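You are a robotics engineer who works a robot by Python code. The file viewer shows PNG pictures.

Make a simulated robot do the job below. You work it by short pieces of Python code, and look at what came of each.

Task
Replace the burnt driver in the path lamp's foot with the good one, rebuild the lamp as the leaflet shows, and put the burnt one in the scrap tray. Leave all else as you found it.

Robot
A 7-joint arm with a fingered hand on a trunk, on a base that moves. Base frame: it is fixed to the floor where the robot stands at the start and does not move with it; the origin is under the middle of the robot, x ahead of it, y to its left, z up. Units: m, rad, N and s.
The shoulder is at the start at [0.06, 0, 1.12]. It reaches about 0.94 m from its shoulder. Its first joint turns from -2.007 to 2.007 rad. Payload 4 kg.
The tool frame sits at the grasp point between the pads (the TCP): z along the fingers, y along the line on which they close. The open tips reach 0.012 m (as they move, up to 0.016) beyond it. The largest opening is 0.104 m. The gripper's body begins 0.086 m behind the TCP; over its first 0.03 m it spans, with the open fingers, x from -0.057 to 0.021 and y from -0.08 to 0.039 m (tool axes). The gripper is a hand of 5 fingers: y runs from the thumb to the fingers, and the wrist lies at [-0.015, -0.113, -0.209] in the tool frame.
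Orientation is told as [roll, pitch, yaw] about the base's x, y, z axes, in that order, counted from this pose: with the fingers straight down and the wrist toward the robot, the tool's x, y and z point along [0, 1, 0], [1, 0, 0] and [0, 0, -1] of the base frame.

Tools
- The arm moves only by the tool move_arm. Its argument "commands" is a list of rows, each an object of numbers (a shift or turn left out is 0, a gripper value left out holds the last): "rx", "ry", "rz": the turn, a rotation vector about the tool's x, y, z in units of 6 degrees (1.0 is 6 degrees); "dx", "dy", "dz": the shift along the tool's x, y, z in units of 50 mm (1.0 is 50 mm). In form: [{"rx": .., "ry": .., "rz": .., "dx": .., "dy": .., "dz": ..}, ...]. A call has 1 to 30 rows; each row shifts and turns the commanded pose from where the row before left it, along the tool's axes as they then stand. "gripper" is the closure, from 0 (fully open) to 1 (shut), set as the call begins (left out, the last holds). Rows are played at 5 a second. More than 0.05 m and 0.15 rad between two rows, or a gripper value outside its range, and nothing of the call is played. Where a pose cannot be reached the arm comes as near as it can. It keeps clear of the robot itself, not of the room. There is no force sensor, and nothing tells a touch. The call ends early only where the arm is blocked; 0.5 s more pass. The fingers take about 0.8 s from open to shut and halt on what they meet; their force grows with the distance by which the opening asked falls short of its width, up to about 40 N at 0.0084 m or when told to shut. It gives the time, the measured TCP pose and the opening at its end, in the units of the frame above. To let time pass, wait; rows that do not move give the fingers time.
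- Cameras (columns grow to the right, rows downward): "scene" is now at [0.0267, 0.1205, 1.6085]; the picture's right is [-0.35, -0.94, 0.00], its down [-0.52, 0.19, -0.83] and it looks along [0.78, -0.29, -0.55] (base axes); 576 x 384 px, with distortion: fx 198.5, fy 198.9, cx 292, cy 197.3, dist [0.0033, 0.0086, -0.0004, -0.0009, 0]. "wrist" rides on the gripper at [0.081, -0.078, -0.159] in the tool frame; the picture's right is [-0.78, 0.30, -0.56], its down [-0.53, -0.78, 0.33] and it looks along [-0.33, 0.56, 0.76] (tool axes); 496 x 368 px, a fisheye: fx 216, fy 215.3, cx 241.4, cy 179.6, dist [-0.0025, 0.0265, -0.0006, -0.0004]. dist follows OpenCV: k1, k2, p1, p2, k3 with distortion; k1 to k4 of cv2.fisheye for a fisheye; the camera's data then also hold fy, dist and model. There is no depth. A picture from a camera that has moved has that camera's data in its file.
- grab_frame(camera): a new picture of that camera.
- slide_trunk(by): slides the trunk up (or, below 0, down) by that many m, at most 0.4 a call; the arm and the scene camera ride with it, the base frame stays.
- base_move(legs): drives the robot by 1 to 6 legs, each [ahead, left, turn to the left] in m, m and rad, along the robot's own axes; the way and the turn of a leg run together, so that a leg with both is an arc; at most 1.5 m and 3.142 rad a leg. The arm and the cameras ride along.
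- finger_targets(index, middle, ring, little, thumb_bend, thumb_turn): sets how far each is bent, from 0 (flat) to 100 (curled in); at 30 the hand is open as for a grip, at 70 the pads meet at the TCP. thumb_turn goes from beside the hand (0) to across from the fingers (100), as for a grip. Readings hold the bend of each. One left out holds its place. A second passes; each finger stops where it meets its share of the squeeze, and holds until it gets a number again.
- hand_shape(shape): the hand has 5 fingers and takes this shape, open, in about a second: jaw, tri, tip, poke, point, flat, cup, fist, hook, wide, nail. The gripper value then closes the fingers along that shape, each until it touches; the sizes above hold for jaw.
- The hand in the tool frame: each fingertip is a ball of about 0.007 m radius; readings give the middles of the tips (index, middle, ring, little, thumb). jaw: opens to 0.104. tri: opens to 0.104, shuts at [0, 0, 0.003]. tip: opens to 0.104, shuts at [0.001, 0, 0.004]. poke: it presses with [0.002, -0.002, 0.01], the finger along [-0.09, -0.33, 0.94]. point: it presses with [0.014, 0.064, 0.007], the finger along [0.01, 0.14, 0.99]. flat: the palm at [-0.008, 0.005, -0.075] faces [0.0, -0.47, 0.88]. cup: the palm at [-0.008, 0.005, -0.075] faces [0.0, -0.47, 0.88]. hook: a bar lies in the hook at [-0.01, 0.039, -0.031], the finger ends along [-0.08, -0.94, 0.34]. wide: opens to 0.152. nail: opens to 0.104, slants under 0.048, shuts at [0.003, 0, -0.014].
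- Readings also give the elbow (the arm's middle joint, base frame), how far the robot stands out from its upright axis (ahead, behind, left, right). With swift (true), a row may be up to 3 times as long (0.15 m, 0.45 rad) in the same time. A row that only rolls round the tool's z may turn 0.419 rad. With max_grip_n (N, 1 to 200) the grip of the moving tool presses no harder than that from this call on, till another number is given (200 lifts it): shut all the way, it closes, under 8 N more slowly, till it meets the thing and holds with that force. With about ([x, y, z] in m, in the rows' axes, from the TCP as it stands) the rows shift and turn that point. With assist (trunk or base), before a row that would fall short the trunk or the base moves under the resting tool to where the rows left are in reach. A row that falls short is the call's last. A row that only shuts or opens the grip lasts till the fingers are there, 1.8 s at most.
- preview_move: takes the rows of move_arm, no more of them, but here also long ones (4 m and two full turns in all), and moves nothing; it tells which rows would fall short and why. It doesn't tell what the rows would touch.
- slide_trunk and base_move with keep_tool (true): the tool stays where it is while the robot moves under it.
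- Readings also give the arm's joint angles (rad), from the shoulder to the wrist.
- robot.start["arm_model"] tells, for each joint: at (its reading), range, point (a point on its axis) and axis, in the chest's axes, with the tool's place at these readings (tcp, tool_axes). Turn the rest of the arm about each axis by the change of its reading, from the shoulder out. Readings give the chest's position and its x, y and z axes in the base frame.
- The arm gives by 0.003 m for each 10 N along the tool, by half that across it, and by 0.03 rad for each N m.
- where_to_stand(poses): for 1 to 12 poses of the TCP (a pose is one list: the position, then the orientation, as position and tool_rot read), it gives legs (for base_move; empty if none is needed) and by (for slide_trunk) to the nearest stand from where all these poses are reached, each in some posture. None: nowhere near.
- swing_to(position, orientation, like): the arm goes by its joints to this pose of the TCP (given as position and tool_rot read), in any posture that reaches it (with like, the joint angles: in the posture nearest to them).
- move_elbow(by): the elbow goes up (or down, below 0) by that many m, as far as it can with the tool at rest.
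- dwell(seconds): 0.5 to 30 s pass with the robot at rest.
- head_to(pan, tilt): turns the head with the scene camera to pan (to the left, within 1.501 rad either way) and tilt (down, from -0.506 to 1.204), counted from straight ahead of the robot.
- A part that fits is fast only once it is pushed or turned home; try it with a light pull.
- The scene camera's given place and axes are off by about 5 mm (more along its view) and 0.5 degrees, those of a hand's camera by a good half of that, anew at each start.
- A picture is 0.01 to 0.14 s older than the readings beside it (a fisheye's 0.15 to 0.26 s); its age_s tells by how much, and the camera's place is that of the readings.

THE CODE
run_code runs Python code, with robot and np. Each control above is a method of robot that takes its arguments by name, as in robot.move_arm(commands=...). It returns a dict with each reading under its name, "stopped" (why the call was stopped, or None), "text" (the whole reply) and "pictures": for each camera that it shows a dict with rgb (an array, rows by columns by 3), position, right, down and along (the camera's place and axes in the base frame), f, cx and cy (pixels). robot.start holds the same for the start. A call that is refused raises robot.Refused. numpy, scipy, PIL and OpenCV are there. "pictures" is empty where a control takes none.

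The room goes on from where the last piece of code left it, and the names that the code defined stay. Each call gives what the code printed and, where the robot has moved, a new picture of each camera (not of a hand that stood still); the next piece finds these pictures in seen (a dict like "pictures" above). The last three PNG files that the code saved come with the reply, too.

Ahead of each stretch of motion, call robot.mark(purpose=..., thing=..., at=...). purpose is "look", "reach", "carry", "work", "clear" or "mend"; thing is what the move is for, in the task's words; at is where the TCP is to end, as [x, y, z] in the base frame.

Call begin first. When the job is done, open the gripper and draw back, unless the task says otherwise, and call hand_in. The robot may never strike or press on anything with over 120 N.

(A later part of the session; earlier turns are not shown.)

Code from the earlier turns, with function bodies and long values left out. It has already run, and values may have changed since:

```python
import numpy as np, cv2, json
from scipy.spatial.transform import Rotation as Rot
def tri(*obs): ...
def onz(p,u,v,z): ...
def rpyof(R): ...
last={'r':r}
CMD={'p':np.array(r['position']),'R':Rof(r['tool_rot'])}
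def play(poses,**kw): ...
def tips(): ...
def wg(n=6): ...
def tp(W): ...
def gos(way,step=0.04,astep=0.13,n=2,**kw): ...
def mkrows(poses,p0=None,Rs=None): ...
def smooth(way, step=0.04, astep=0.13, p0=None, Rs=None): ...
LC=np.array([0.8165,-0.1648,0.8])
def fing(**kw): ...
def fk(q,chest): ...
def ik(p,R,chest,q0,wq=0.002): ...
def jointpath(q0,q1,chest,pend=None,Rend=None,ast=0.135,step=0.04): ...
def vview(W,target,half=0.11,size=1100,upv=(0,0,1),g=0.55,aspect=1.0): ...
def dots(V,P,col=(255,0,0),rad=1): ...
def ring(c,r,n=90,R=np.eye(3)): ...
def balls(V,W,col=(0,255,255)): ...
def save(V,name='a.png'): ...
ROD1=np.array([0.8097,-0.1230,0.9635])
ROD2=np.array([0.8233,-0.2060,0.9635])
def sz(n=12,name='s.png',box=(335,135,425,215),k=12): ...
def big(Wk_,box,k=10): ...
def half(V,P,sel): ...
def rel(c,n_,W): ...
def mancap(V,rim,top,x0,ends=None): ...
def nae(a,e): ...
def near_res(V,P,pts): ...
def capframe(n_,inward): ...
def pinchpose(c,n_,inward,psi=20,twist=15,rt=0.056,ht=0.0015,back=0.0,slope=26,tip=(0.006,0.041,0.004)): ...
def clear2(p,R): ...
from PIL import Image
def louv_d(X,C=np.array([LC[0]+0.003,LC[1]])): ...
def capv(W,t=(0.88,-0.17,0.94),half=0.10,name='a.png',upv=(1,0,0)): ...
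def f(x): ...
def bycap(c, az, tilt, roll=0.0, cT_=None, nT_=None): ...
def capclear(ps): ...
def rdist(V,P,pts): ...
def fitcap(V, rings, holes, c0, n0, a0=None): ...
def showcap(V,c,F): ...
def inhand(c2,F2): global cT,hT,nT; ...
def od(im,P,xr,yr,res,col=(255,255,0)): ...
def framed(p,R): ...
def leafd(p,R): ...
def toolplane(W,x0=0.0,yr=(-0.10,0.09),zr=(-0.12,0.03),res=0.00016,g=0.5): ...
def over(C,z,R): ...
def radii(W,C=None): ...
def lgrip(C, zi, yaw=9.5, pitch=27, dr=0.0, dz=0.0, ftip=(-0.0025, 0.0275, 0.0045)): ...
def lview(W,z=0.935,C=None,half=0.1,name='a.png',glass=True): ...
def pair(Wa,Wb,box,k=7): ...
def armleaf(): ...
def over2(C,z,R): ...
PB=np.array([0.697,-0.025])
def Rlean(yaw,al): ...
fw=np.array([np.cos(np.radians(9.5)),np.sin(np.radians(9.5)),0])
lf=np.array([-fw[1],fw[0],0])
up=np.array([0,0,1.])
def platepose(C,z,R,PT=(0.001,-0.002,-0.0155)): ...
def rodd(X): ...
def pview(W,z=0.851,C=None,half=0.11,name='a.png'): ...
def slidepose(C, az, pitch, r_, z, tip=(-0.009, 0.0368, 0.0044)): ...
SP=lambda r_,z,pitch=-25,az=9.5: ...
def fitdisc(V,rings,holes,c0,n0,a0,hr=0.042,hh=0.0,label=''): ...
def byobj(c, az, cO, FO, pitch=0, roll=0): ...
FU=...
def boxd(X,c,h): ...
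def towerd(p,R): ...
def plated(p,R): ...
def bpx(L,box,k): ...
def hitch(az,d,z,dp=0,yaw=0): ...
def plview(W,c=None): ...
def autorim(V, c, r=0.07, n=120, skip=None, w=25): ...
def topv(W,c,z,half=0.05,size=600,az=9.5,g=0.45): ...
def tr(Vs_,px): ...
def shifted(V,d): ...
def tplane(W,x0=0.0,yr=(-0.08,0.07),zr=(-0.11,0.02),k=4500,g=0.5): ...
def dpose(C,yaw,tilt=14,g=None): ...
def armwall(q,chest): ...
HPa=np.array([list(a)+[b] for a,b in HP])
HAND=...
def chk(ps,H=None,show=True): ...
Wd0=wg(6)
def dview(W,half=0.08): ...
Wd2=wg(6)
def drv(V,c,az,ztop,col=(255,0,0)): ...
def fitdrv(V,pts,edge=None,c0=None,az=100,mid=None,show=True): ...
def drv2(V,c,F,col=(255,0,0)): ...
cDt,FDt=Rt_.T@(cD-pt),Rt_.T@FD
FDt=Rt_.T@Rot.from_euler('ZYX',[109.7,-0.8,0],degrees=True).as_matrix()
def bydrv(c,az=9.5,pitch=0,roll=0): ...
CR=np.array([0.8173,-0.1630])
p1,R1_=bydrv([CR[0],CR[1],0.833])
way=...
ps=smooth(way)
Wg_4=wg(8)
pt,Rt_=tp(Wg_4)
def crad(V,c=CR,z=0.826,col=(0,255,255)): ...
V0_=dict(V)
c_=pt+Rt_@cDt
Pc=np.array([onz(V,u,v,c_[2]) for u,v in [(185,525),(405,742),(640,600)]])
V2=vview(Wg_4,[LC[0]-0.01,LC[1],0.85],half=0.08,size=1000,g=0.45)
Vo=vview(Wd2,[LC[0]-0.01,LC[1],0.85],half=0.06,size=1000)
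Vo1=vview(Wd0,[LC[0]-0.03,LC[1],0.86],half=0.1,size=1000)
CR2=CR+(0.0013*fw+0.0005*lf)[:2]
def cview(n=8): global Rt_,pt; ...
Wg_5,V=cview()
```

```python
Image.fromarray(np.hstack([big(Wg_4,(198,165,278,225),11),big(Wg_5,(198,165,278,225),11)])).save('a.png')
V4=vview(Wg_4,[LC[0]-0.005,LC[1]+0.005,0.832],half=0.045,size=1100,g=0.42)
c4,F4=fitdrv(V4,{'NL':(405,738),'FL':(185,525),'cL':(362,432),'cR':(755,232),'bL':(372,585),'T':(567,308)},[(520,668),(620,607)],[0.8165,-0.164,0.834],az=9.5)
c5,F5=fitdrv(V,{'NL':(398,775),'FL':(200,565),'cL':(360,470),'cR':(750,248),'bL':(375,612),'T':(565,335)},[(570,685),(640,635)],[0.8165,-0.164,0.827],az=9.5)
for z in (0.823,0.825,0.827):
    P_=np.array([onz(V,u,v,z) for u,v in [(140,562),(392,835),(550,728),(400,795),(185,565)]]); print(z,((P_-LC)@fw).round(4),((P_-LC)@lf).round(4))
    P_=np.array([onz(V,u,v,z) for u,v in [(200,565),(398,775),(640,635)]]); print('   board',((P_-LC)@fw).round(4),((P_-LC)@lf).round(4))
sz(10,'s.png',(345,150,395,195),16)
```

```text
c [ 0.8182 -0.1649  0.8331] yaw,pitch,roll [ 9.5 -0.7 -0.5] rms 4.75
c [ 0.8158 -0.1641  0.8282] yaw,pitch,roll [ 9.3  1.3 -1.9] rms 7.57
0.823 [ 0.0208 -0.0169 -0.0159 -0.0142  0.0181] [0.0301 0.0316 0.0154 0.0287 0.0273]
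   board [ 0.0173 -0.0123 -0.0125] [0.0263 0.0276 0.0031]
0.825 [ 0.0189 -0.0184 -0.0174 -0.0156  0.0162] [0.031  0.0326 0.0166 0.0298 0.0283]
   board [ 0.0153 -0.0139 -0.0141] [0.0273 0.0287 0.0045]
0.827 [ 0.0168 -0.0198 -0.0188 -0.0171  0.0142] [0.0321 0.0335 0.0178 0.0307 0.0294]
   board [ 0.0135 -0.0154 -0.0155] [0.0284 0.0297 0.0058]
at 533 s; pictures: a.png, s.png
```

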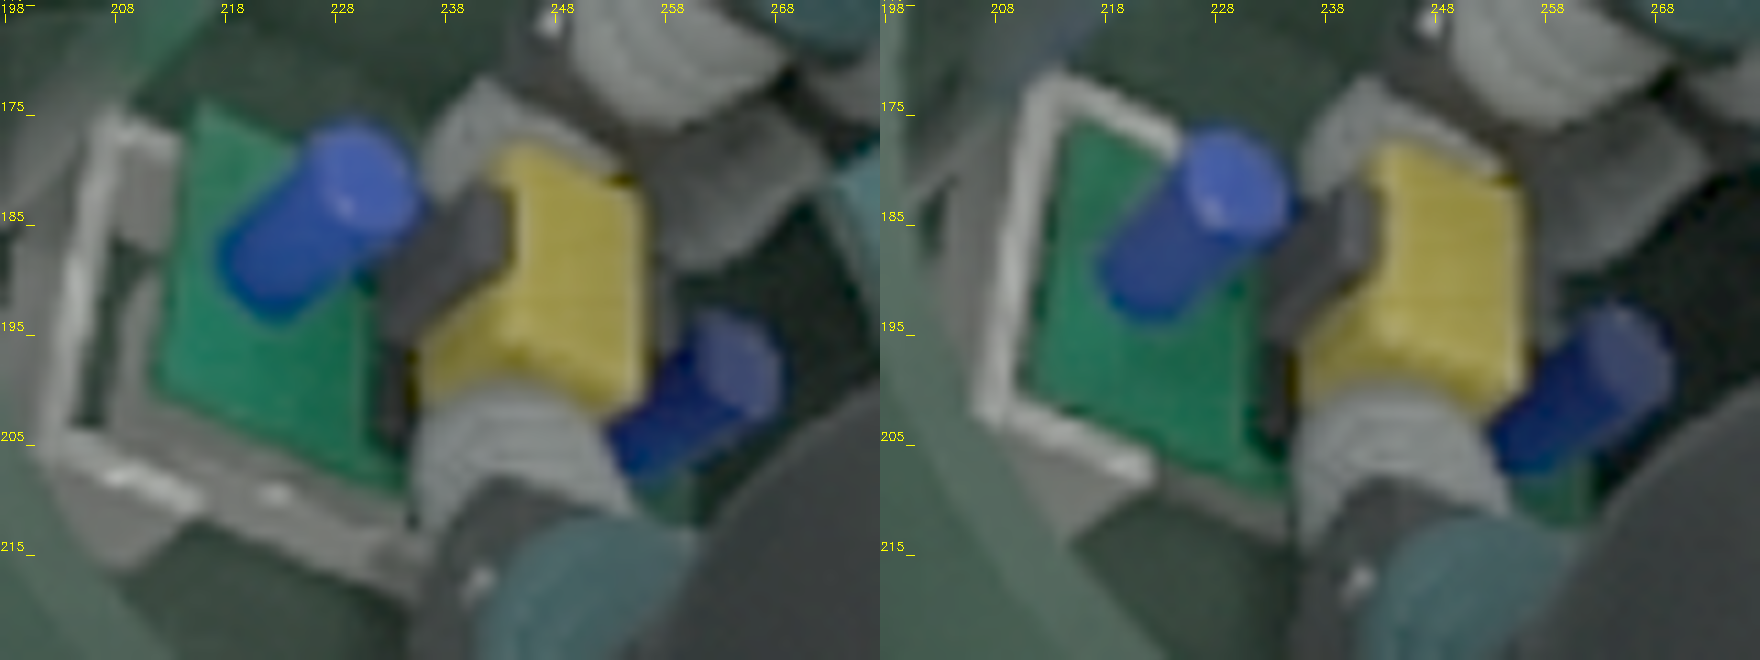

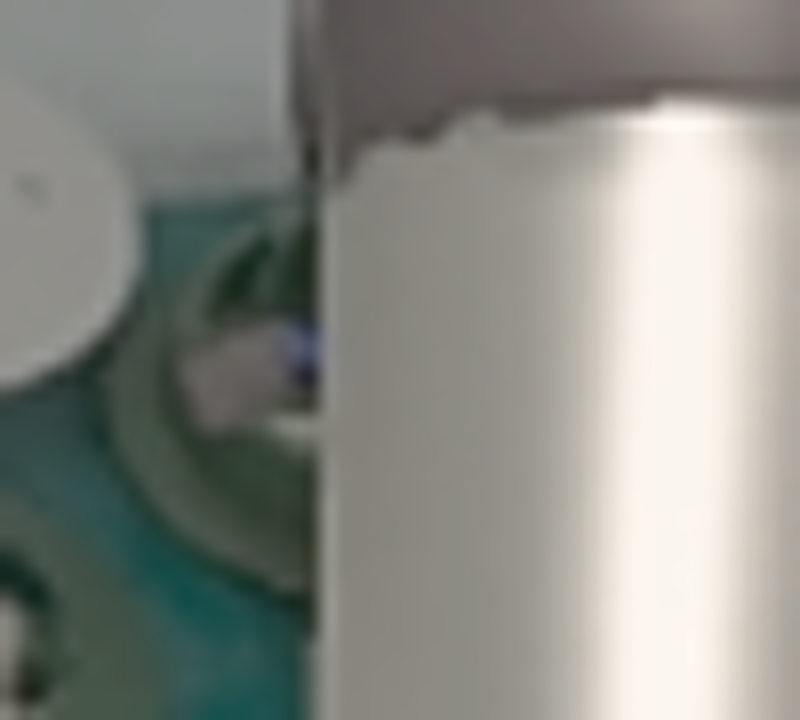

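```python
CR3=CR2+(-0.0005*fw+0.0012*lf)[:2]
gos([bydrv([CR3[0],CR3[1],0.825],9.2)+(0.002,),bydrv([CR3[0],CR3[1],0.8225],9.2)+(0.002,)],n=1)
Wg_6,V=cview(); tips()
Image.fromarray(np.hstack([big(Wg_5,(198,165,278,225),11),big(Wg_6,(198,165,278,225),11)])).save('b.png')
```

```text
t 534.3 pos [0.7924, -0.1665, 0.8277] rpy [ -0.1 -13.4  -0.6] open 0.0191 stopped None
   q [-0.037, 1.096, -0.407, 1.496, -0.787, -0.483, 0.923] elbow [0.4559, -0.0489, 1.2786] bend [43.0, 36.0, 100.0, 100.0, 80.0, 100.0]
   err mm [-0.3 -1.6  2.6] deg [ 0.07 -0.18 -0.07]
true [ 0.7929 -0.1658  0.8273] [ -0.04 -13.38  -0.61] minus cmd [ 0.2 -0.9  2.2]
board [ 0.818  -0.1621  0.8248]
tips [[0.0082, 0.0422, 0.0049], [-0.0111, 0.0508, 0.0023], [-0.025, -0.0089, -0.063], [-0.036, -0.0087, -0.0669], [0.0021, 0.0093, -0.0045]] open 0.0191
at 534 s; pictures: scene, wrist, a.png, b.png
```

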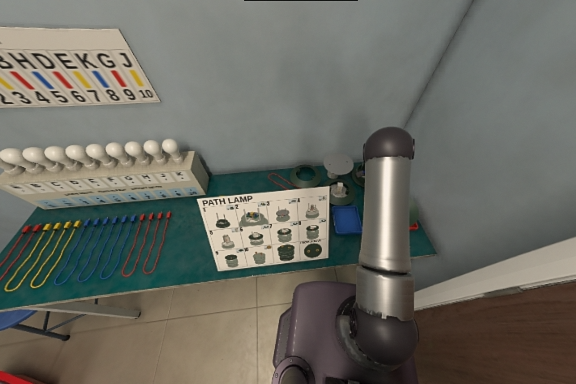

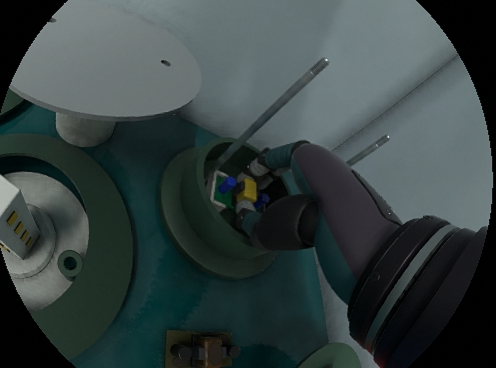

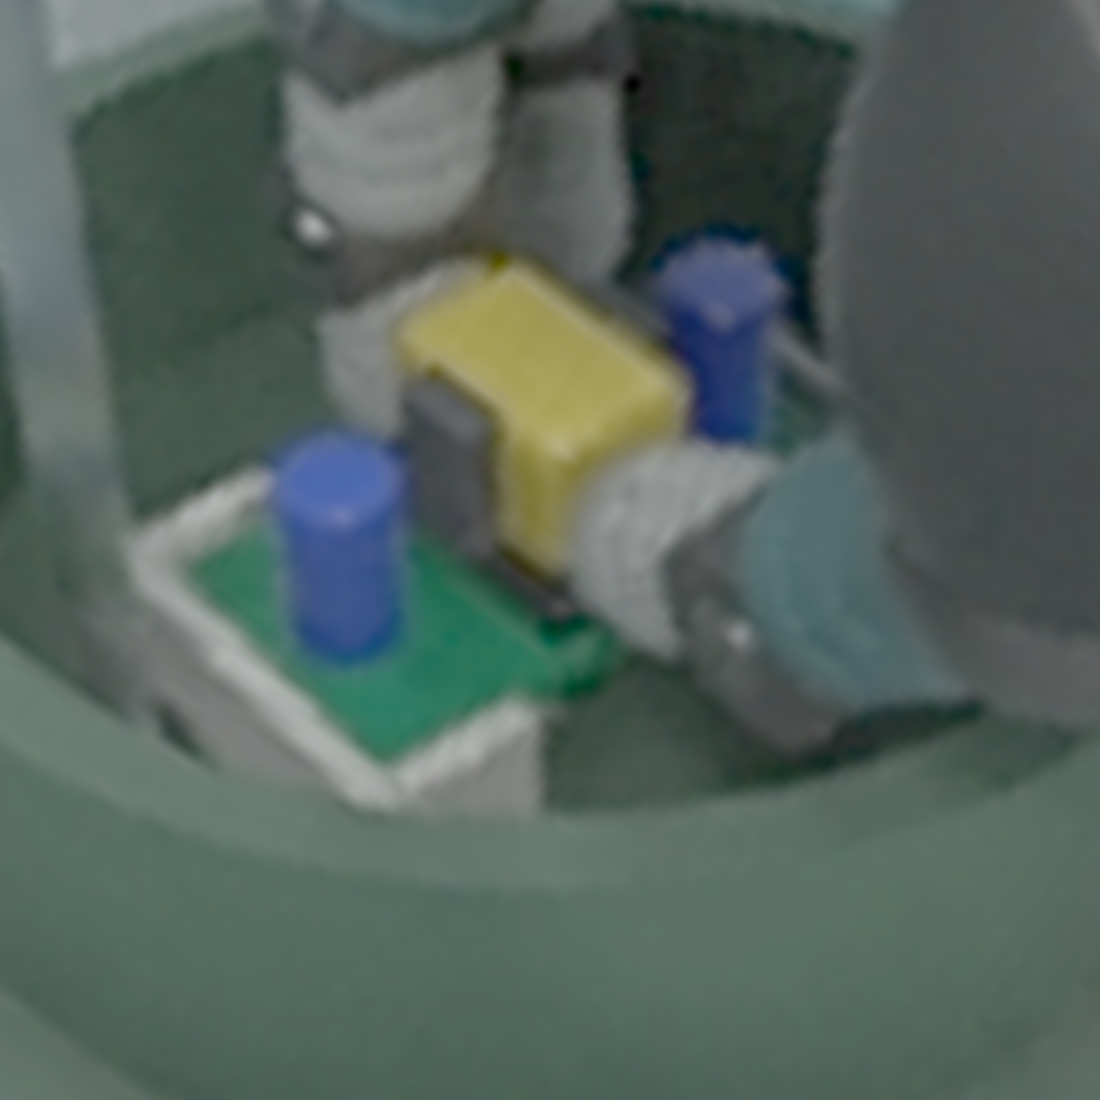

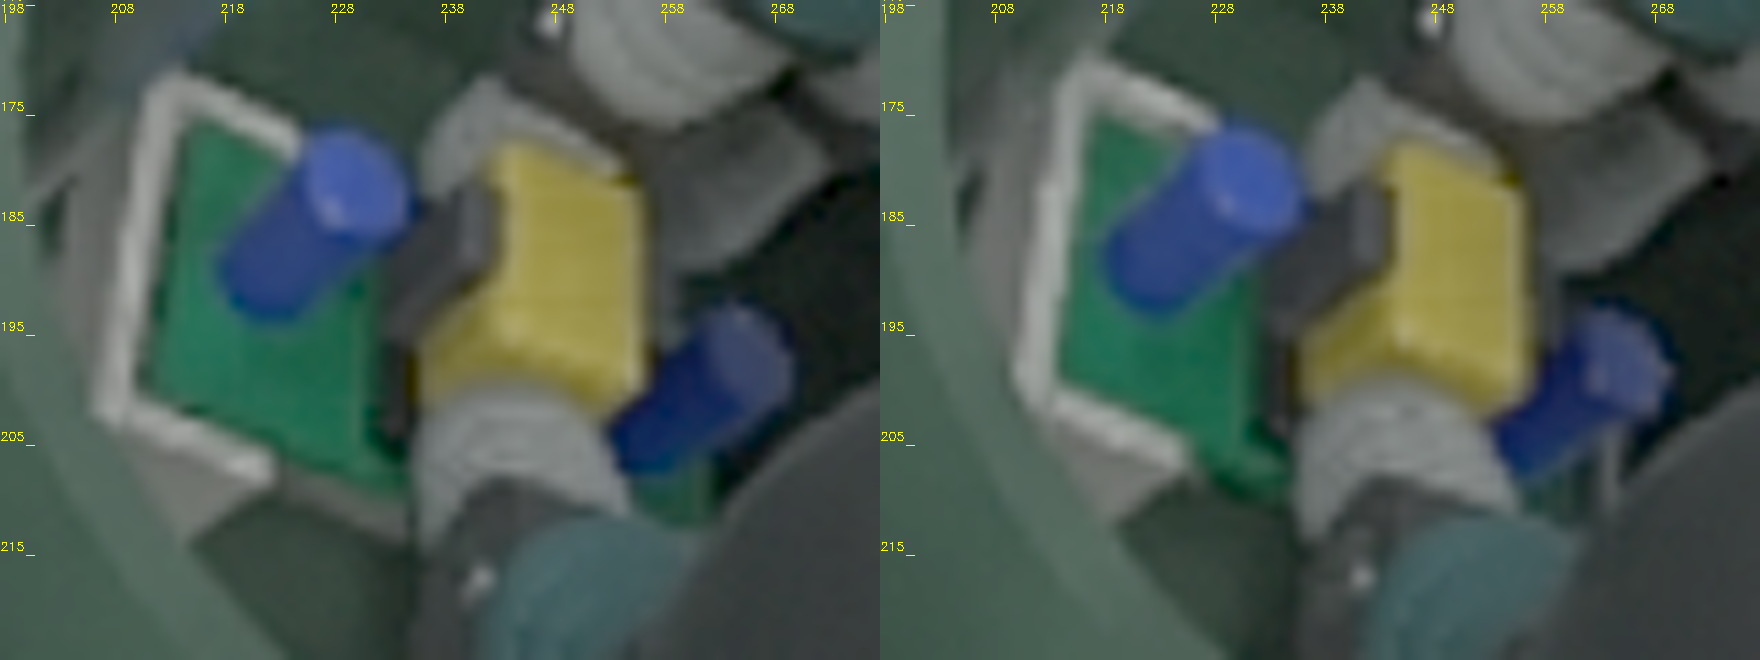

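```python
robot.mark(purpose='work',thing='good driver',at=list(bydrv([CR3[0],CR3[1],0.819],9.2)[0]))
gos([bydrv([CR3[0],CR3[1]-0.0003,0.8185],9.2)+(0.002,)],n=1); tips()
Wg_7,V=cview(4)
gos([bydrv([CR3[0],CR3[1]-0.0003,0.8255],9.2)+(0.003,)],n=1); tips()
Wg_8,V=cview(4)
Image.fromarray(np.hstack([big(w,(200,165,275,225),8) for w in (Wg_6,Wg_7,Wg_8)])).save('a.png')
```

```text
t 535.7 pos [0.7935, -0.1685, 0.8268] rpy [ -0.1 -13.8  -0.5] open 0.0191 stopped None
   q [-0.035, 1.105, -0.41, 1.492, -0.775, -0.494, 0.915] elbow [0.4586, -0.0498, 1.2774] bend [42.0, 36.0, 100.0, 100.0, 81.0, 100.0]
   err mm [ 0.8 -3.3  5.7] deg [ 0.06 -0.52  0.04]
tips [[0.0089, 0.0428, 0.0039], [-0.0111, 0.0508, 0.0023], [-0.025, -0.0089, -0.063], [-0.036, -0.0087, -0.0669], [0.0061, 0.0094, -0.0073]] open 0.0191
true [ 0.7921 -0.1682  0.8246] [  0.04 -13.71  -0.69] minus cmd [-0.7 -3.1  3.6]
board [ 0.8172 -0.1646  0.8223]
t 536.8 pos [0.7929, -0.1674, 0.8291] rpy [ -0.2 -13.1  -0.5] open 0.0189 stopped None
   q [-0.031, 1.093, -0.403, 1.494, -0.799, -0.48, 0.927] elbow [0.4544, -0.0499, 1.2785] bend [43.0, 36.0, 100.0, 100.0, 81.0, 100.0]
   err mm [ 0.2 -2.2  1. ] deg [-0.04  0.11  0.01]
tips [[0.0089, 0.0423, 0.0036], [-0.0111, 0.0508, 0.0023], [-0.025, -0.0089, -0.063], [-0.036, -0.0087, -0.0669], [0.0073, 0.0098, -0.0054]] open 0.0189
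true [ 0.793  -0.1681  0.8277] [ -0.07 -13.16  -0.49] minus cmd [ 0.2 -3.  -0.4]
board [ 0.818  -0.1644  0.8251]
at 537 s; pictures: scene, wrist, a.png
```

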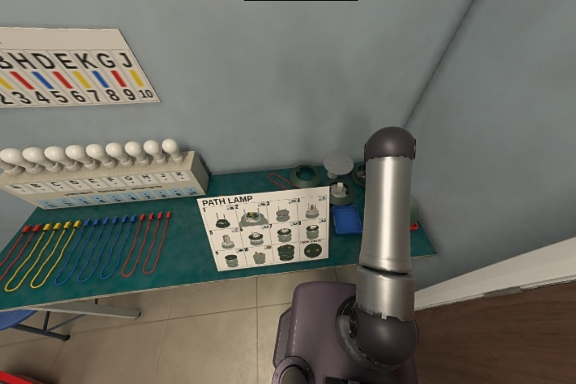

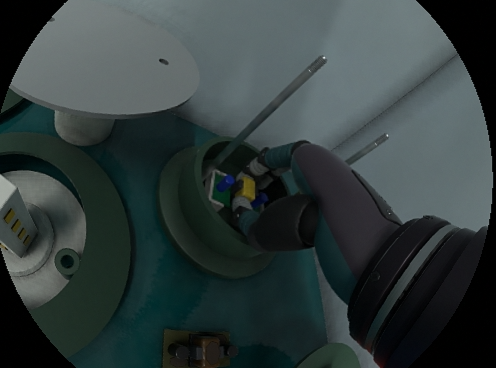

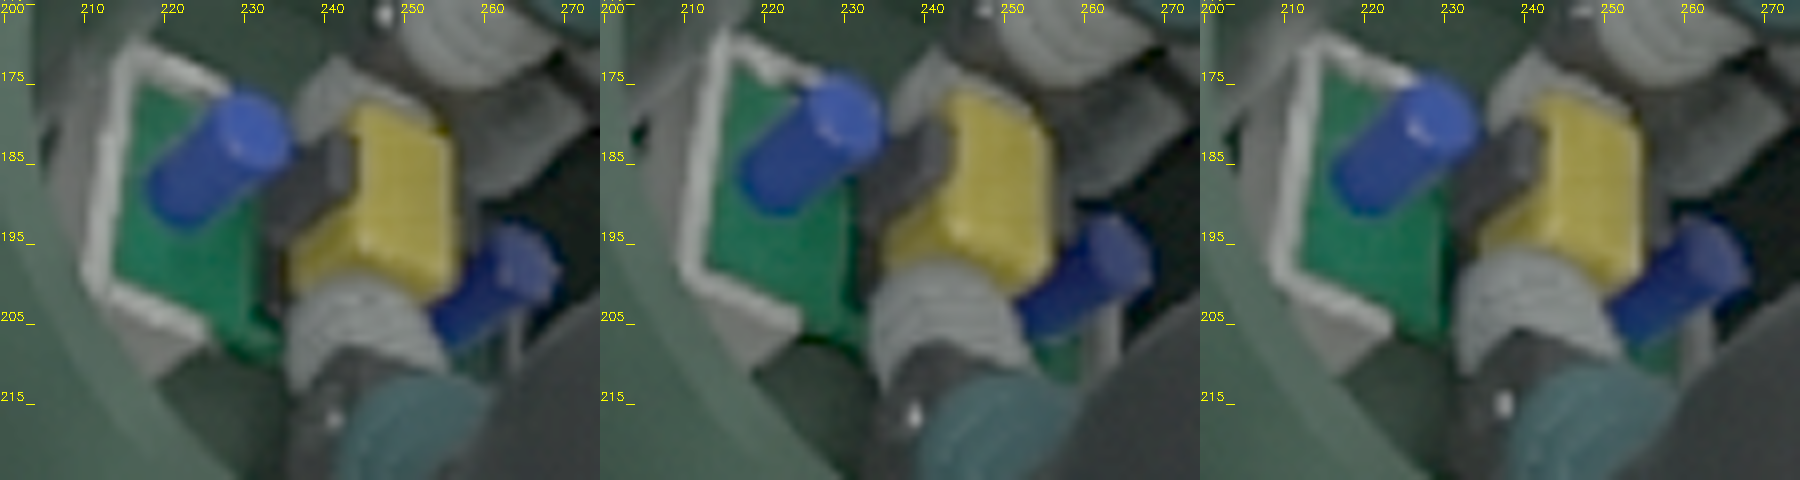

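```python
robot.mark(purpose='clear',thing='good driver',at=list(CMD['p']+[0,0,0.04]-0.04*fw))
fing(index=36,thumb_bend=75)
p0=CMD['p'].copy(); R_=CMD['R']
play(smooth([(p0+[0,0,0.022],R_,0.008),(p0+[0,0,0.04]-0.03*fw,R_,0.02),(p0+[0,0,0.06]-0.06*fw,R_,0.03)]))
wg(2); Wg_9=wg(8); pt,Rt_=tp(Wg_9)
V=vview(Wg_9,[LC[0],LC[1],0.828],half=0.05,size=900,g=0.42); Vb=vview(Wd0,[LC[0],LC[1],0.828],half=0.05,size=900,g=0.42); save([V,Vb])
```

```text
bend [37.0, 36.0, 100.0, 100.0, 77.0, 99.0] open 0.0312 
  tips [[0.0095, 0.0499, 0.0051], [-0.0111, 0.0508, 0.0023], [-0.025, -0.0089, -0.063], [-0.036, -0.0087, -0.0669], [0.0081, 0.0047, -0.0022]] 
  span [0.0458 0.0501 0.0705 0.0794]
t 539.9 pos [0.7336, -0.1743, 0.8888] rpy [ -0.1 -13.4  -0.5] open 0.0376 stopped None
   q [-0.047, 0.871, -0.447, 1.751, -0.85, -0.536, 0.894] elbow [0.4155, -0.0458, 1.3451] bend [36.0, 36.0, 100.0, 100.0, 75.0, 98.0]
   err mm [0.  0.8 0.7] deg [ 0.01 -0.18  0.08]
true [ 0.7339 -0.175   0.8872] [ -0.11 -13.32  -0.5 ] minus cmd [ 0.4  0.1 -0.9]
at 540 s; pictures: scene, wrist, a.png
```

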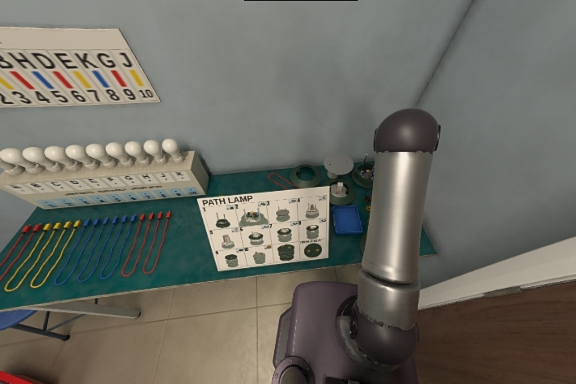

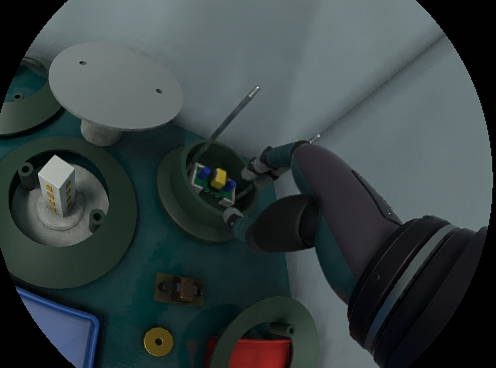

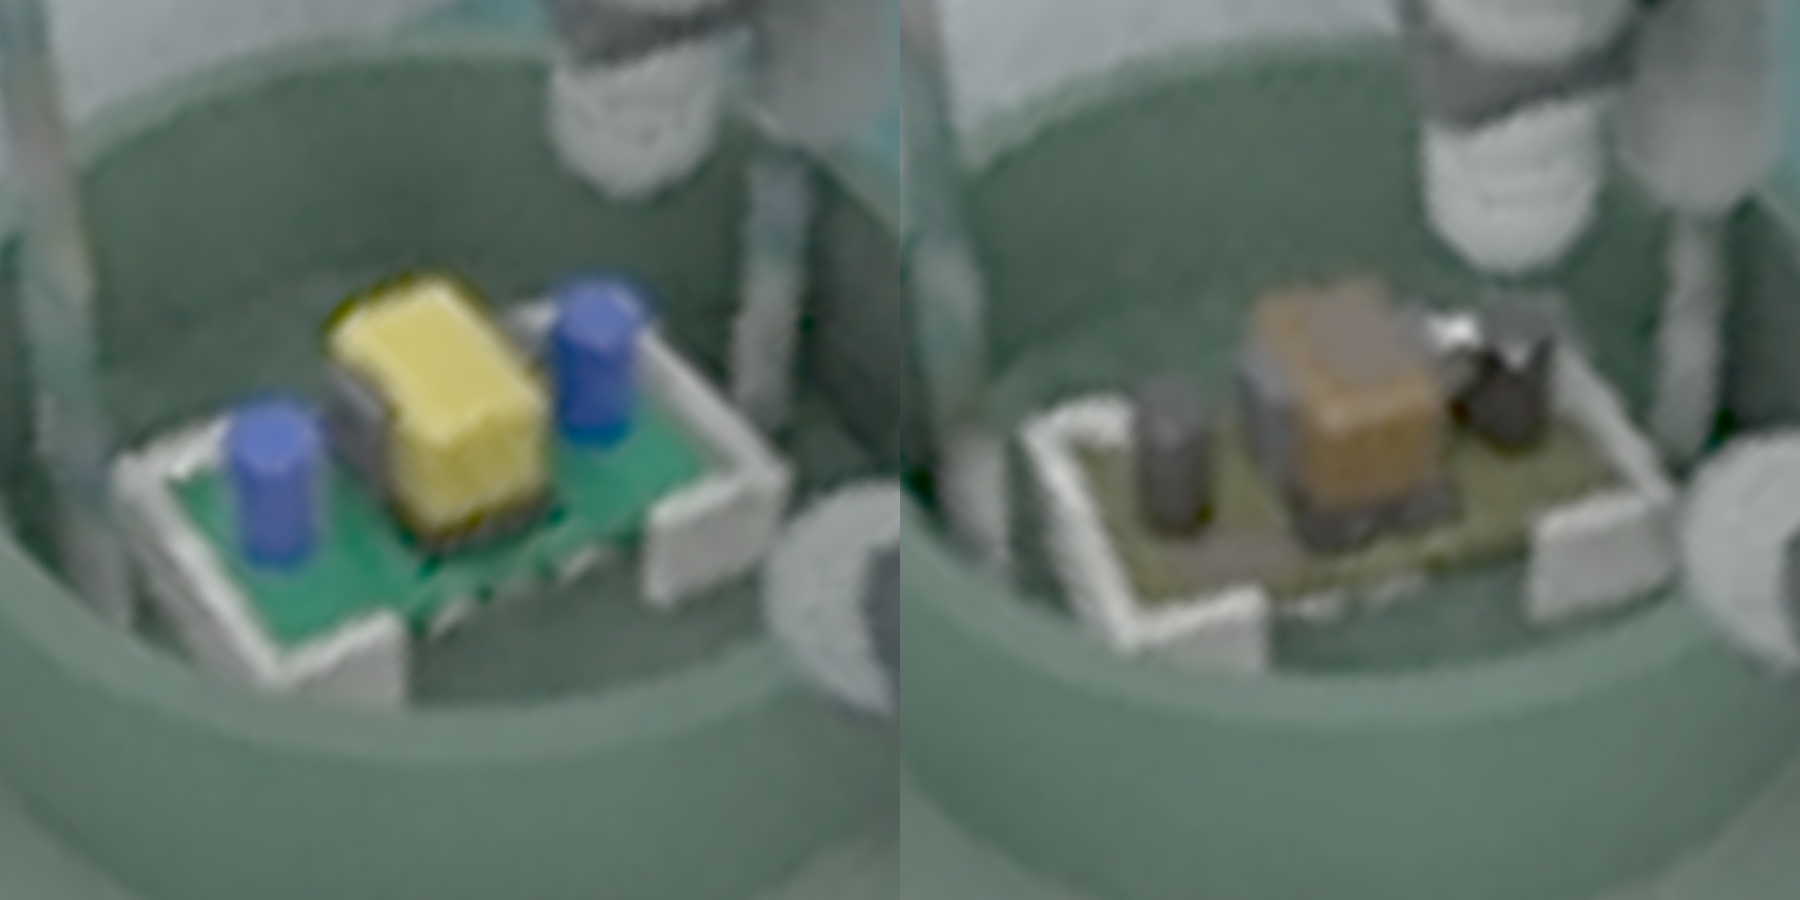

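```python
Va=vview(Wg_9,[0.799,-0.008,0.895],half=0.09,size=900,g=0.6); dots(Va,ring([0.799,-0.008,0.895],0.07))
Vb=vview(Wg_9,[PB[0],PB[1],0.84],half=0.09,size=900,g=0.6)
t=np.linspace(-1,1,9)[:,None]; a=np.radians(5); f_=np.array([np.cos(a),np.sin(a),0]); l_=np.cross(up,f_)
for s in (1,-1): dots(Vb,np.array([PB[0],PB[1],0.866])+s*0.0105*f_+t*0.0105*l_); dots(Vb,np.array([PB[0],PB[1],0.866])+s*0.0105*l_+t*0.0105*f_)
save([Va,Vb]); print(PB)
```

```text
[ 0.697 -0.025]
at 540 s; pictures: a.png
```

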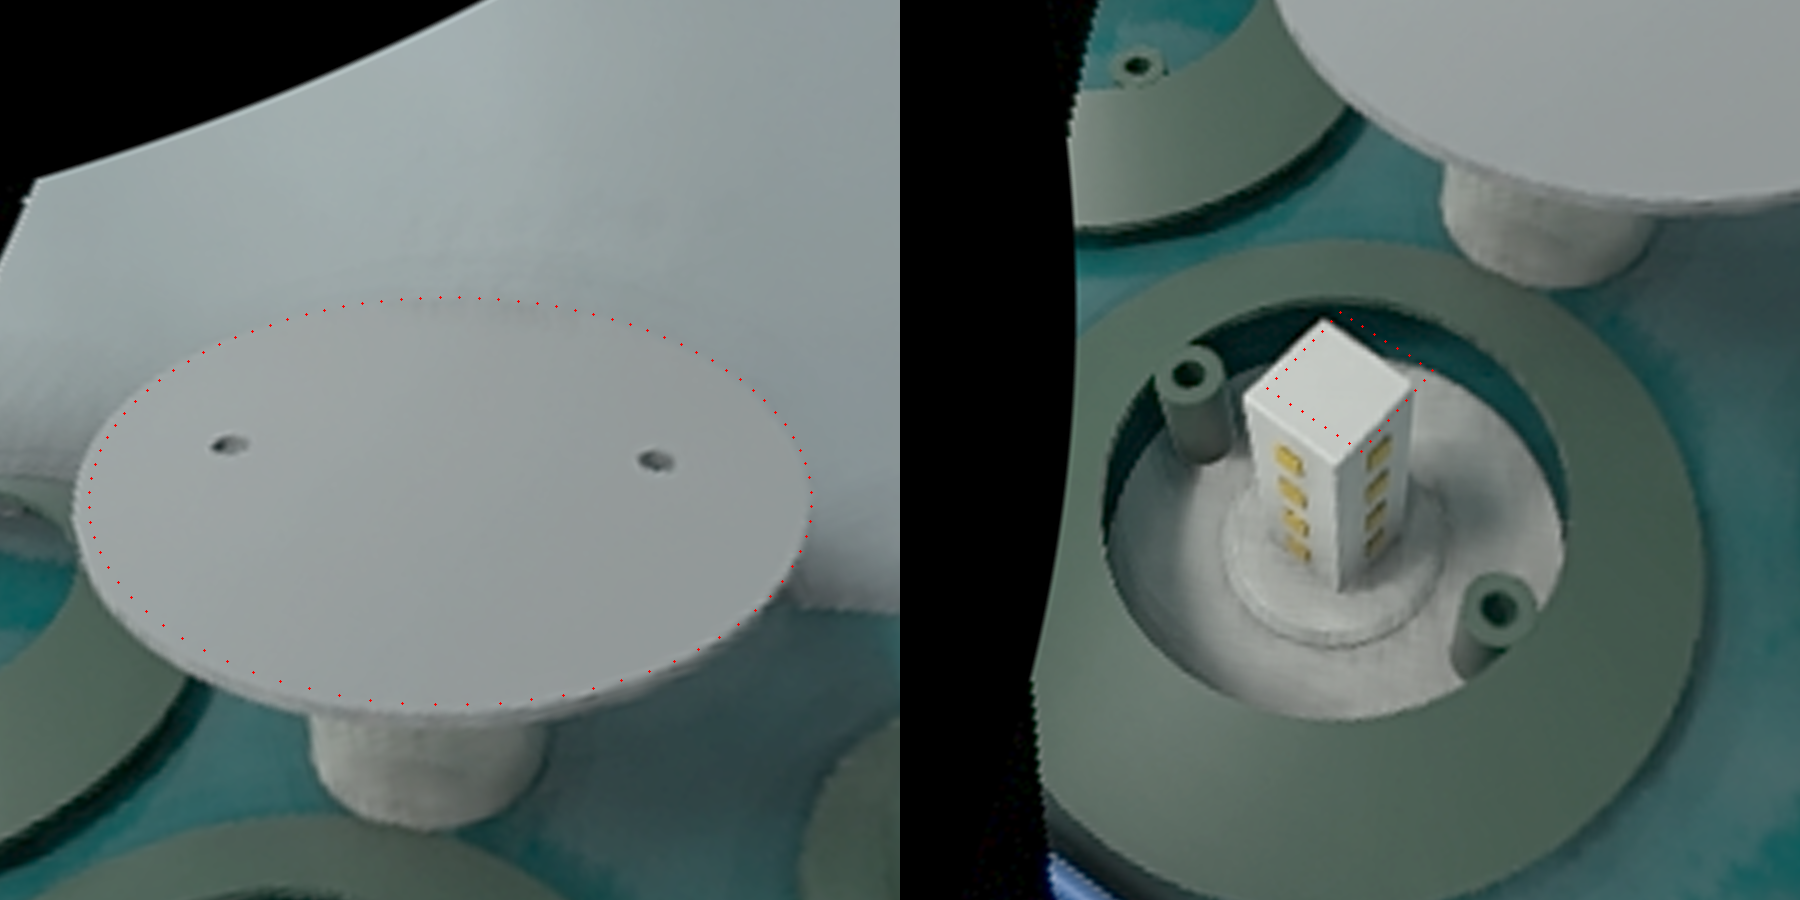

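```python
rimv=np.array([(75,510),(95,440),(160,378),(250,330),(350,305),(450,297),(560,308),(660,338),(750,392),(800,455),(811,505),(790,572),(730,630),(640,677),(540,701),(430,707),(320,699),(210,663),(125,605)],float)
c,F=fitdisc(Va,[(0.07,0,rimv)],[(-1,657,461),(1,229,445)],[0.8,-0.01,0.895],[0,0,1],[-0.5,0.85,0])
for z in (0.862,0.866,0.87):
    P_=np.array([onz(Vb,u,v,z) for u,v in [(347,395),(425,319),(514,383),(437,460)]]); print(z,P_.mean(0).round(4),np.linalg.norm(P_-np.roll(P_,1,0),axis=1).round(4),np.degrees(np.arctan2(*(P_[1]-P_[0])[1::-1])).round(1))
for z in (0.829,0.832,0.835):
    a_,b_2=onz(Vb,289,373,z),onz(Vb,599,607,z); print(z,(a_+b_2)/2,np.linalg.norm(a_-b_2).round(4),np.degrees(np.arctan2(*(a_-b_2)[1::-1])).round(1))
PC=np.array([0.799,-0.008])
def SPl(r_,z,pitch,az=20): return slidepose(PC,az,pitch,r_,z)
pS,RS_=SPl(0.105,0.905,-28)
qn=np.array(last['r']['joint angles']); chest=np.array(last['r']['chest position'])
qT,e=ik(pS,RS_,chest,np.array([0.05,0.72,0.0,1.7,0.15,0.3,2.55])); print(qT.round(2),e,fk(qT,chest)[2][3].round(2),armwall(qT,chest))
jp=jointpath(qn,qT,chest,pS,RS_); n=len(jp)
ps=[(p+np.array([-0.02,0,0.03])*np.sin(np.pi*((i+1)/n)**1.4),R) for i,(p,R) in enumerate(jp)]
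HO=np.vstack([HAND,HPa[:6]]); chk(ps,HO); print(np.array([p for p,R in ps])[::2].round(3)); print(robot.preview_move(commands=mkrows(ps))['text'])
```

```text
centre [ 0.7956 -0.0081  0.8966] pitch(far down) 0.5 roll(right down) -0.1 holes az 112.2 rms 2.0
0.862 [ 0.6952 -0.022   0.862 ] [0.0212 0.0219 0.0218 0.0212] 3.1
0.866 [ 0.6933 -0.0238  0.866 ] [0.0206 0.0214 0.0212 0.0207] 3.2
0.87 [ 0.6915 -0.0255  0.87  ] [0.0201 0.0208 0.0207 0.0201] 3.3
0.829 [ 0.69355 -0.0238   0.829  ] 0.0847 92.5
0.832 [ 0.69245 -0.0249   0.832  ] 0.0835 92.5
0.835 [ 0.69135 -0.026    0.835  ] 0.0821 92.4
[0.16 0.64 0.15 1.78 0.25 0.33 2.51] 2.3983211077920893e-06 [ 0.36 -0.09  1.4 ] (np.float64(0.306), np.float64(0.153))
22 {'plate': (0.03, 21), 'tower': (0.008, 21), 'rods': (0.018, 0), 'foot': (0.046, 0), 'back': (0.135, 0), 'right': (0.095, 3), 'leaf': (0.103, 21)}
[[ 0.736 -0.172  0.892]
 [ 0.738 -0.166  0.902]
 [ 0.738 -0.16   0.914]
 [ 0.736 -0.153  0.925]
 [ 0.734 -0.145  0.936]
 [ 0.73  -0.136  0.945]
 [ 0.727 -0.125  0.951]
 [ 0.724 -0.113  0.954]
 [ 0.722 -0.098  0.953]
 [ 0.72  -0.08   0.949]
 [ 0.717 -0.059  0.943]]
every row is in reach
fingertips at the last pose, as now bent (base frame): [[0.699, -0.061, 0.894], [0.692, -0.046, 0.894], [0.659, -0.043, 0.978], [0.652, -0.034, 0.98], [0.719, -0.056, 0.941]]
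at 540 s; pictures: scene, wrist
```

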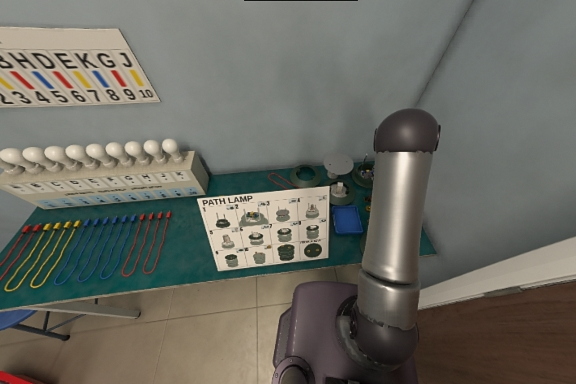

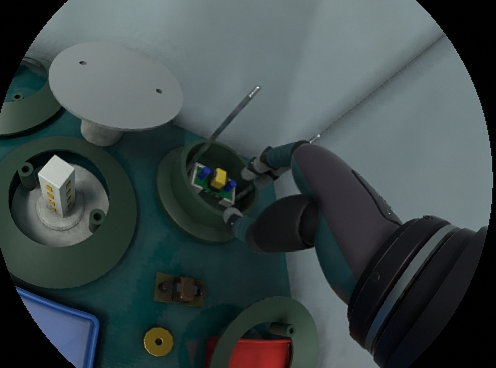

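```python
PB=np.array([0.693,-0.024]); PC=np.array([0.7965,-0.008])
robot.mark(purpose='reach',thing='cover plate',at=list(SPl(0.03,0.884,-12)[0]))
play(ps,gripper=0.42,max_grip_n=12); tips(); print(last['r']['shape'])
wg(2); Wr_0=wg(6); pt,Rt_=tp(Wr_0); print(armleaf())
V=vview(Wr_0,[0.76,-0.02,0.89],half=0.125,size=1000); dots(V,ring([0.799,-0.008,0.8995],0.07)); balls(V,Wr_0); save(V)
print((pt+np.array(last['r']['fingertips'])@Rt_.T).round(4))
```

```text
t 544.9 pos [0.717, -0.0485, 0.9403] rpy [   0.2   61.8 -159.9] open 0.0617 stopped None
   q [0.098, 0.632, 0.065, 1.78, 0.379, 0.347, 2.409] elbow [0.3521, -0.0805, 1.4055] bend [47.0, 47.0, 47.0, 47.0, 46.0, 100.0]
   err mm [ 1.  -0.7  0.7] deg [-0.14  0.14 -0.06]
tips [[0.0067, 0.0373, 0.0032], [-0.0109, 0.0381, 0.0043], [-0.0269, 0.0379, 0.0001], [-0.0426, 0.0393, -0.0125], [-0.0008, -0.0386, 0.0039]] open 0.0617
jaw
true [ 0.7179 -0.0492  0.9413] [ 7.0000e-02  6.1980e+01 -1.5999e+02] minus cmd [ 2.  -1.4  1.7]
0.156
[[ 0.7064 -0.0605  0.9069]
 [ 0.701  -0.0438  0.9056]
 [ 0.6921 -0.03    0.9078]
 [ 0.6757 -0.0192  0.9124]
 [ 0.7379 -0.0411  0.9735]]
at 545 s; pictures: scene, wrist, a.png
```

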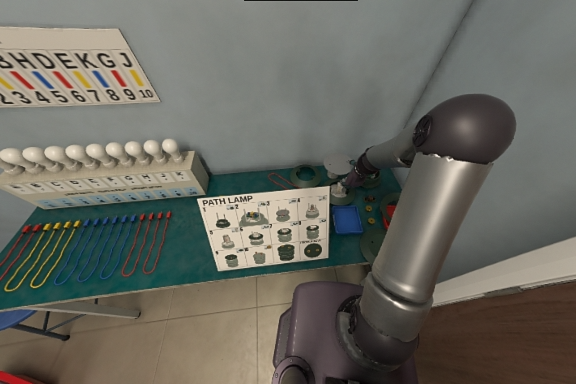

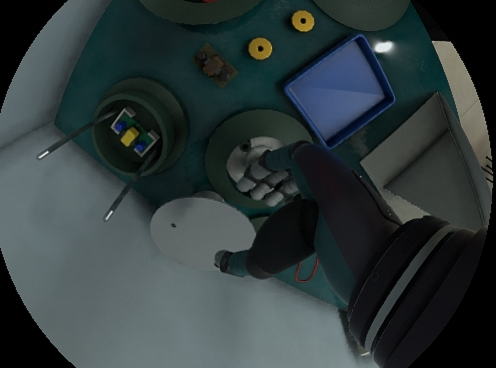

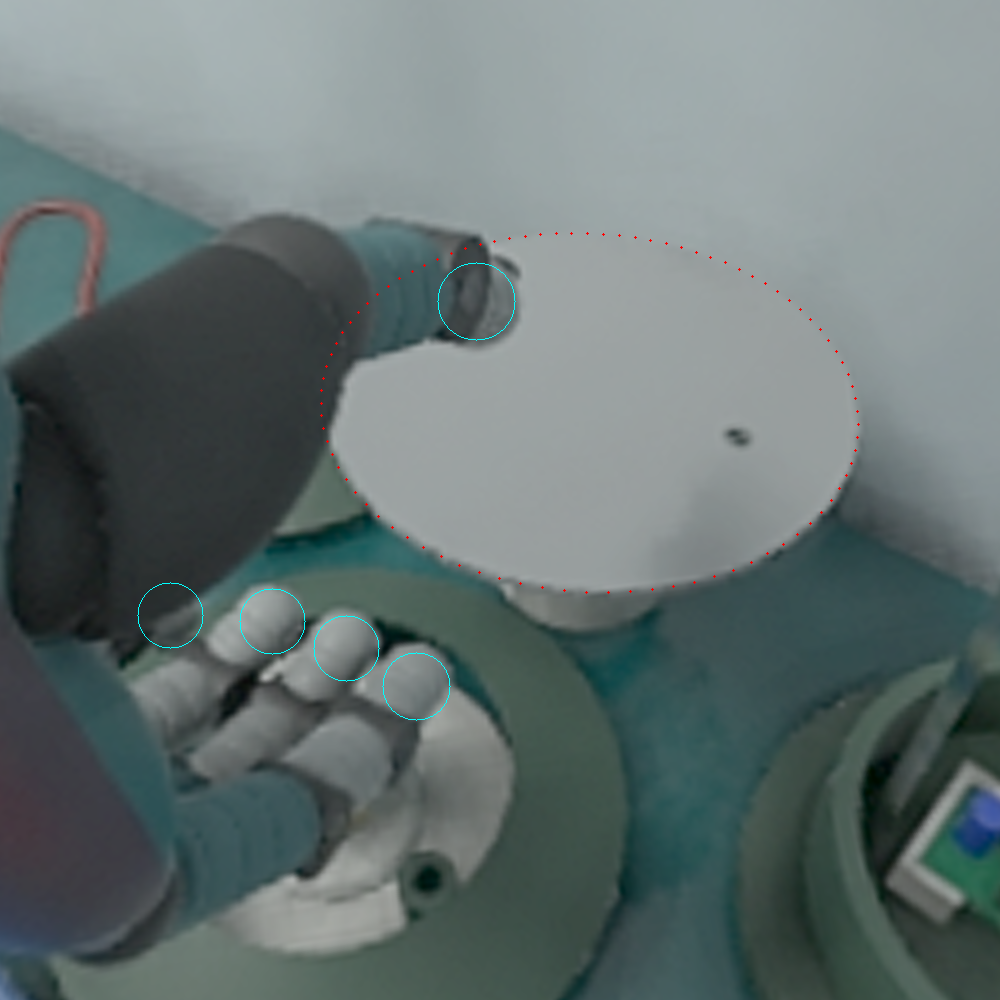

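```python
PC=np.array([0.797,-0.0066])
def cor(p,R):
    X=p+FU[:,:3]@R.T
    t=(boxd(X,[PB[0],PB[1]+0.001,0.83],[0.0115,0.0115,0.038])-FU[:,3]).min()
    d=(np.hypot(np.maximum(np.linalg.norm(X[:,:2]-PC,axis=1)-0.07,0),np.maximum(np.abs(X[:,2]-0.8963)-0.0015,0))-FU[:,3]).min()
    g=(np.linalg.norm(X[:,:2]-[0.8115,0.005],axis=1)-0.031-FU[:,3]).min()
    return round(t,4),round(d,4),round(g,4)
way=[SPl(0.087,0.885,-27)+(0.012,),SPl(0.070,0.8795,-24)+(0.008,),SPl(0.056,0.8785,-18)+(0.008,),SPl(0.043,0.878,-12)+(0.008,),SPl(0.033,0.879,-8)+(0.008,)]
ps=smooth(way); cs=np.array([cor(p,R) for p,R in ps]); print(cs); chk(ps)
if cs.min()>0.003:
    play(ps+[ps[-1]]); tips()
    wg(2); Wr_1=wg(6); pt,Rt_=tp(Wr_1); print(armleaf())
    V=vview(Wr_1,[0.78,-0.01,0.89],half=0.11,size=1000); dots(V,ring([0.799,-0.008,0.8995],0.07)); balls(V,Wr_1); save(V)
    print((pt+np.array(last['r']['fingertips'])@Rt_.T).round(4))
```

```text
[[ 0.0167  0.0214  0.0778]
 [ 0.0099  0.0162  0.0705]
 [ 0.007   0.012   0.0627]
 [ 0.0053  0.0098  0.0546]
 [ 0.0041  0.0093  0.0452]
 [ 0.0008  0.0068  0.0346]
 [-0.0014  0.0085  0.0237]
 [-0.001   0.008   0.0136]]
8 {'plate': (-0.01, 7), 'tower': (-0.0, 6), 'rods': (0.089, 7), 'foot': (0.082, 7), 'back': (0.118, 7), 'right': (0.179, 0), 'leaf': (0.094, 6)}
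at 545 s; pictures: none, as the robot has not moved
```

```python
way=[SPl(0.087,0.886,-27)+(0.012,),SPl(0.070,0.8805,-25)+(0.008,),SPl(0.056,0.880,-20)+(0.008,),SPl(0.043,0.8805,-15)+(0.008,),SPl(0.033,0.8815,-11)+(0.008,)]
ps=smooth(way); cs=np.array([cor(p,R) for p,R in ps]); print(cs)
if cs.min()>0.003:
    play(ps+[ps[-1]]); tips()
    wg(2); Wr_1=wg(6); pt,Rt_=tp(Wr_1); print(armleaf())
    V=vview(Wr_1,[0.78,-0.01,0.89],half=0.11,size=1000); dots(V,ring([0.799,-0.008,0.8995],0.07)); balls(V,Wr_1); save(V)
    print((pt+np.array(last['r']['fingertips'])@Rt_.T).round(4))
```

```text
[[0.0168 0.0209 0.0774]
 [0.0103 0.0152 0.0696]
 [0.0079 0.0109 0.0618]
 [0.0064 0.0088 0.0539]
 [0.0059 0.0077 0.0445]
 [0.0038 0.0046 0.0344]
 [0.0035 0.0051 0.0241]
 [0.0027 0.0036 0.0137]]
at 545 s; pictures: none, as the robot has not moved
```

```python
play(ps+[ps[-1]]); tips()
wg(2); Wr_1=wg(6); pt,Rt_=tp(Wr_1); print(armleaf())
V=vview(Wr_1,[0.78,-0.01,0.89],half=0.11,size=1000); dots(V,ring([0.799,-0.008,0.8995],0.07)); balls(V,Wr_1); save(V)
print((pt+np.array(last['r']['fingertips'])@Rt_.T).round(4))
```

```text
t 547.1 pos [0.772, -0.025, 0.9178] rpy [   0.3   78.9 -159.7] open 0.0622 stopped None
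   q [0.429, 0.881, 0.52, 1.749, 0.389, -0.08, 2.18] elbow [0.3932, -0.1718, 1.3421] bend [47.0, 47.0, 47.0, 47.0, 46.0, 100.0]
   err mm [ 0.4  0.4 -0.7] deg [-0.1   0.07 -0.02]
tips [[0.0067, 0.0373, 0.0032], [-0.0103, 0.0374, 0.0039], [-0.0269, 0.0379, 0.0001], [-0.0426, 0.0393, -0.0125], [-0.0008, -0.0386, 0.0039]] open 0.0622
true [ 0.7736 -0.0266  0.9201] [-1.4000e-01  7.8950e+01 -1.6013e+02] minus cmd [ 2.  -1.2  1.7]
0.142
[[ 0.7721 -0.0343  0.8829]
 [ 0.7669 -0.0181  0.8827]
 [ 0.7576 -0.0038  0.8829]
 [ 0.7404  0.0067  0.884 ]
 [ 0.7838 -0.022   0.9573]]
at 547 s; pictures: scene, wrist, a.png
```

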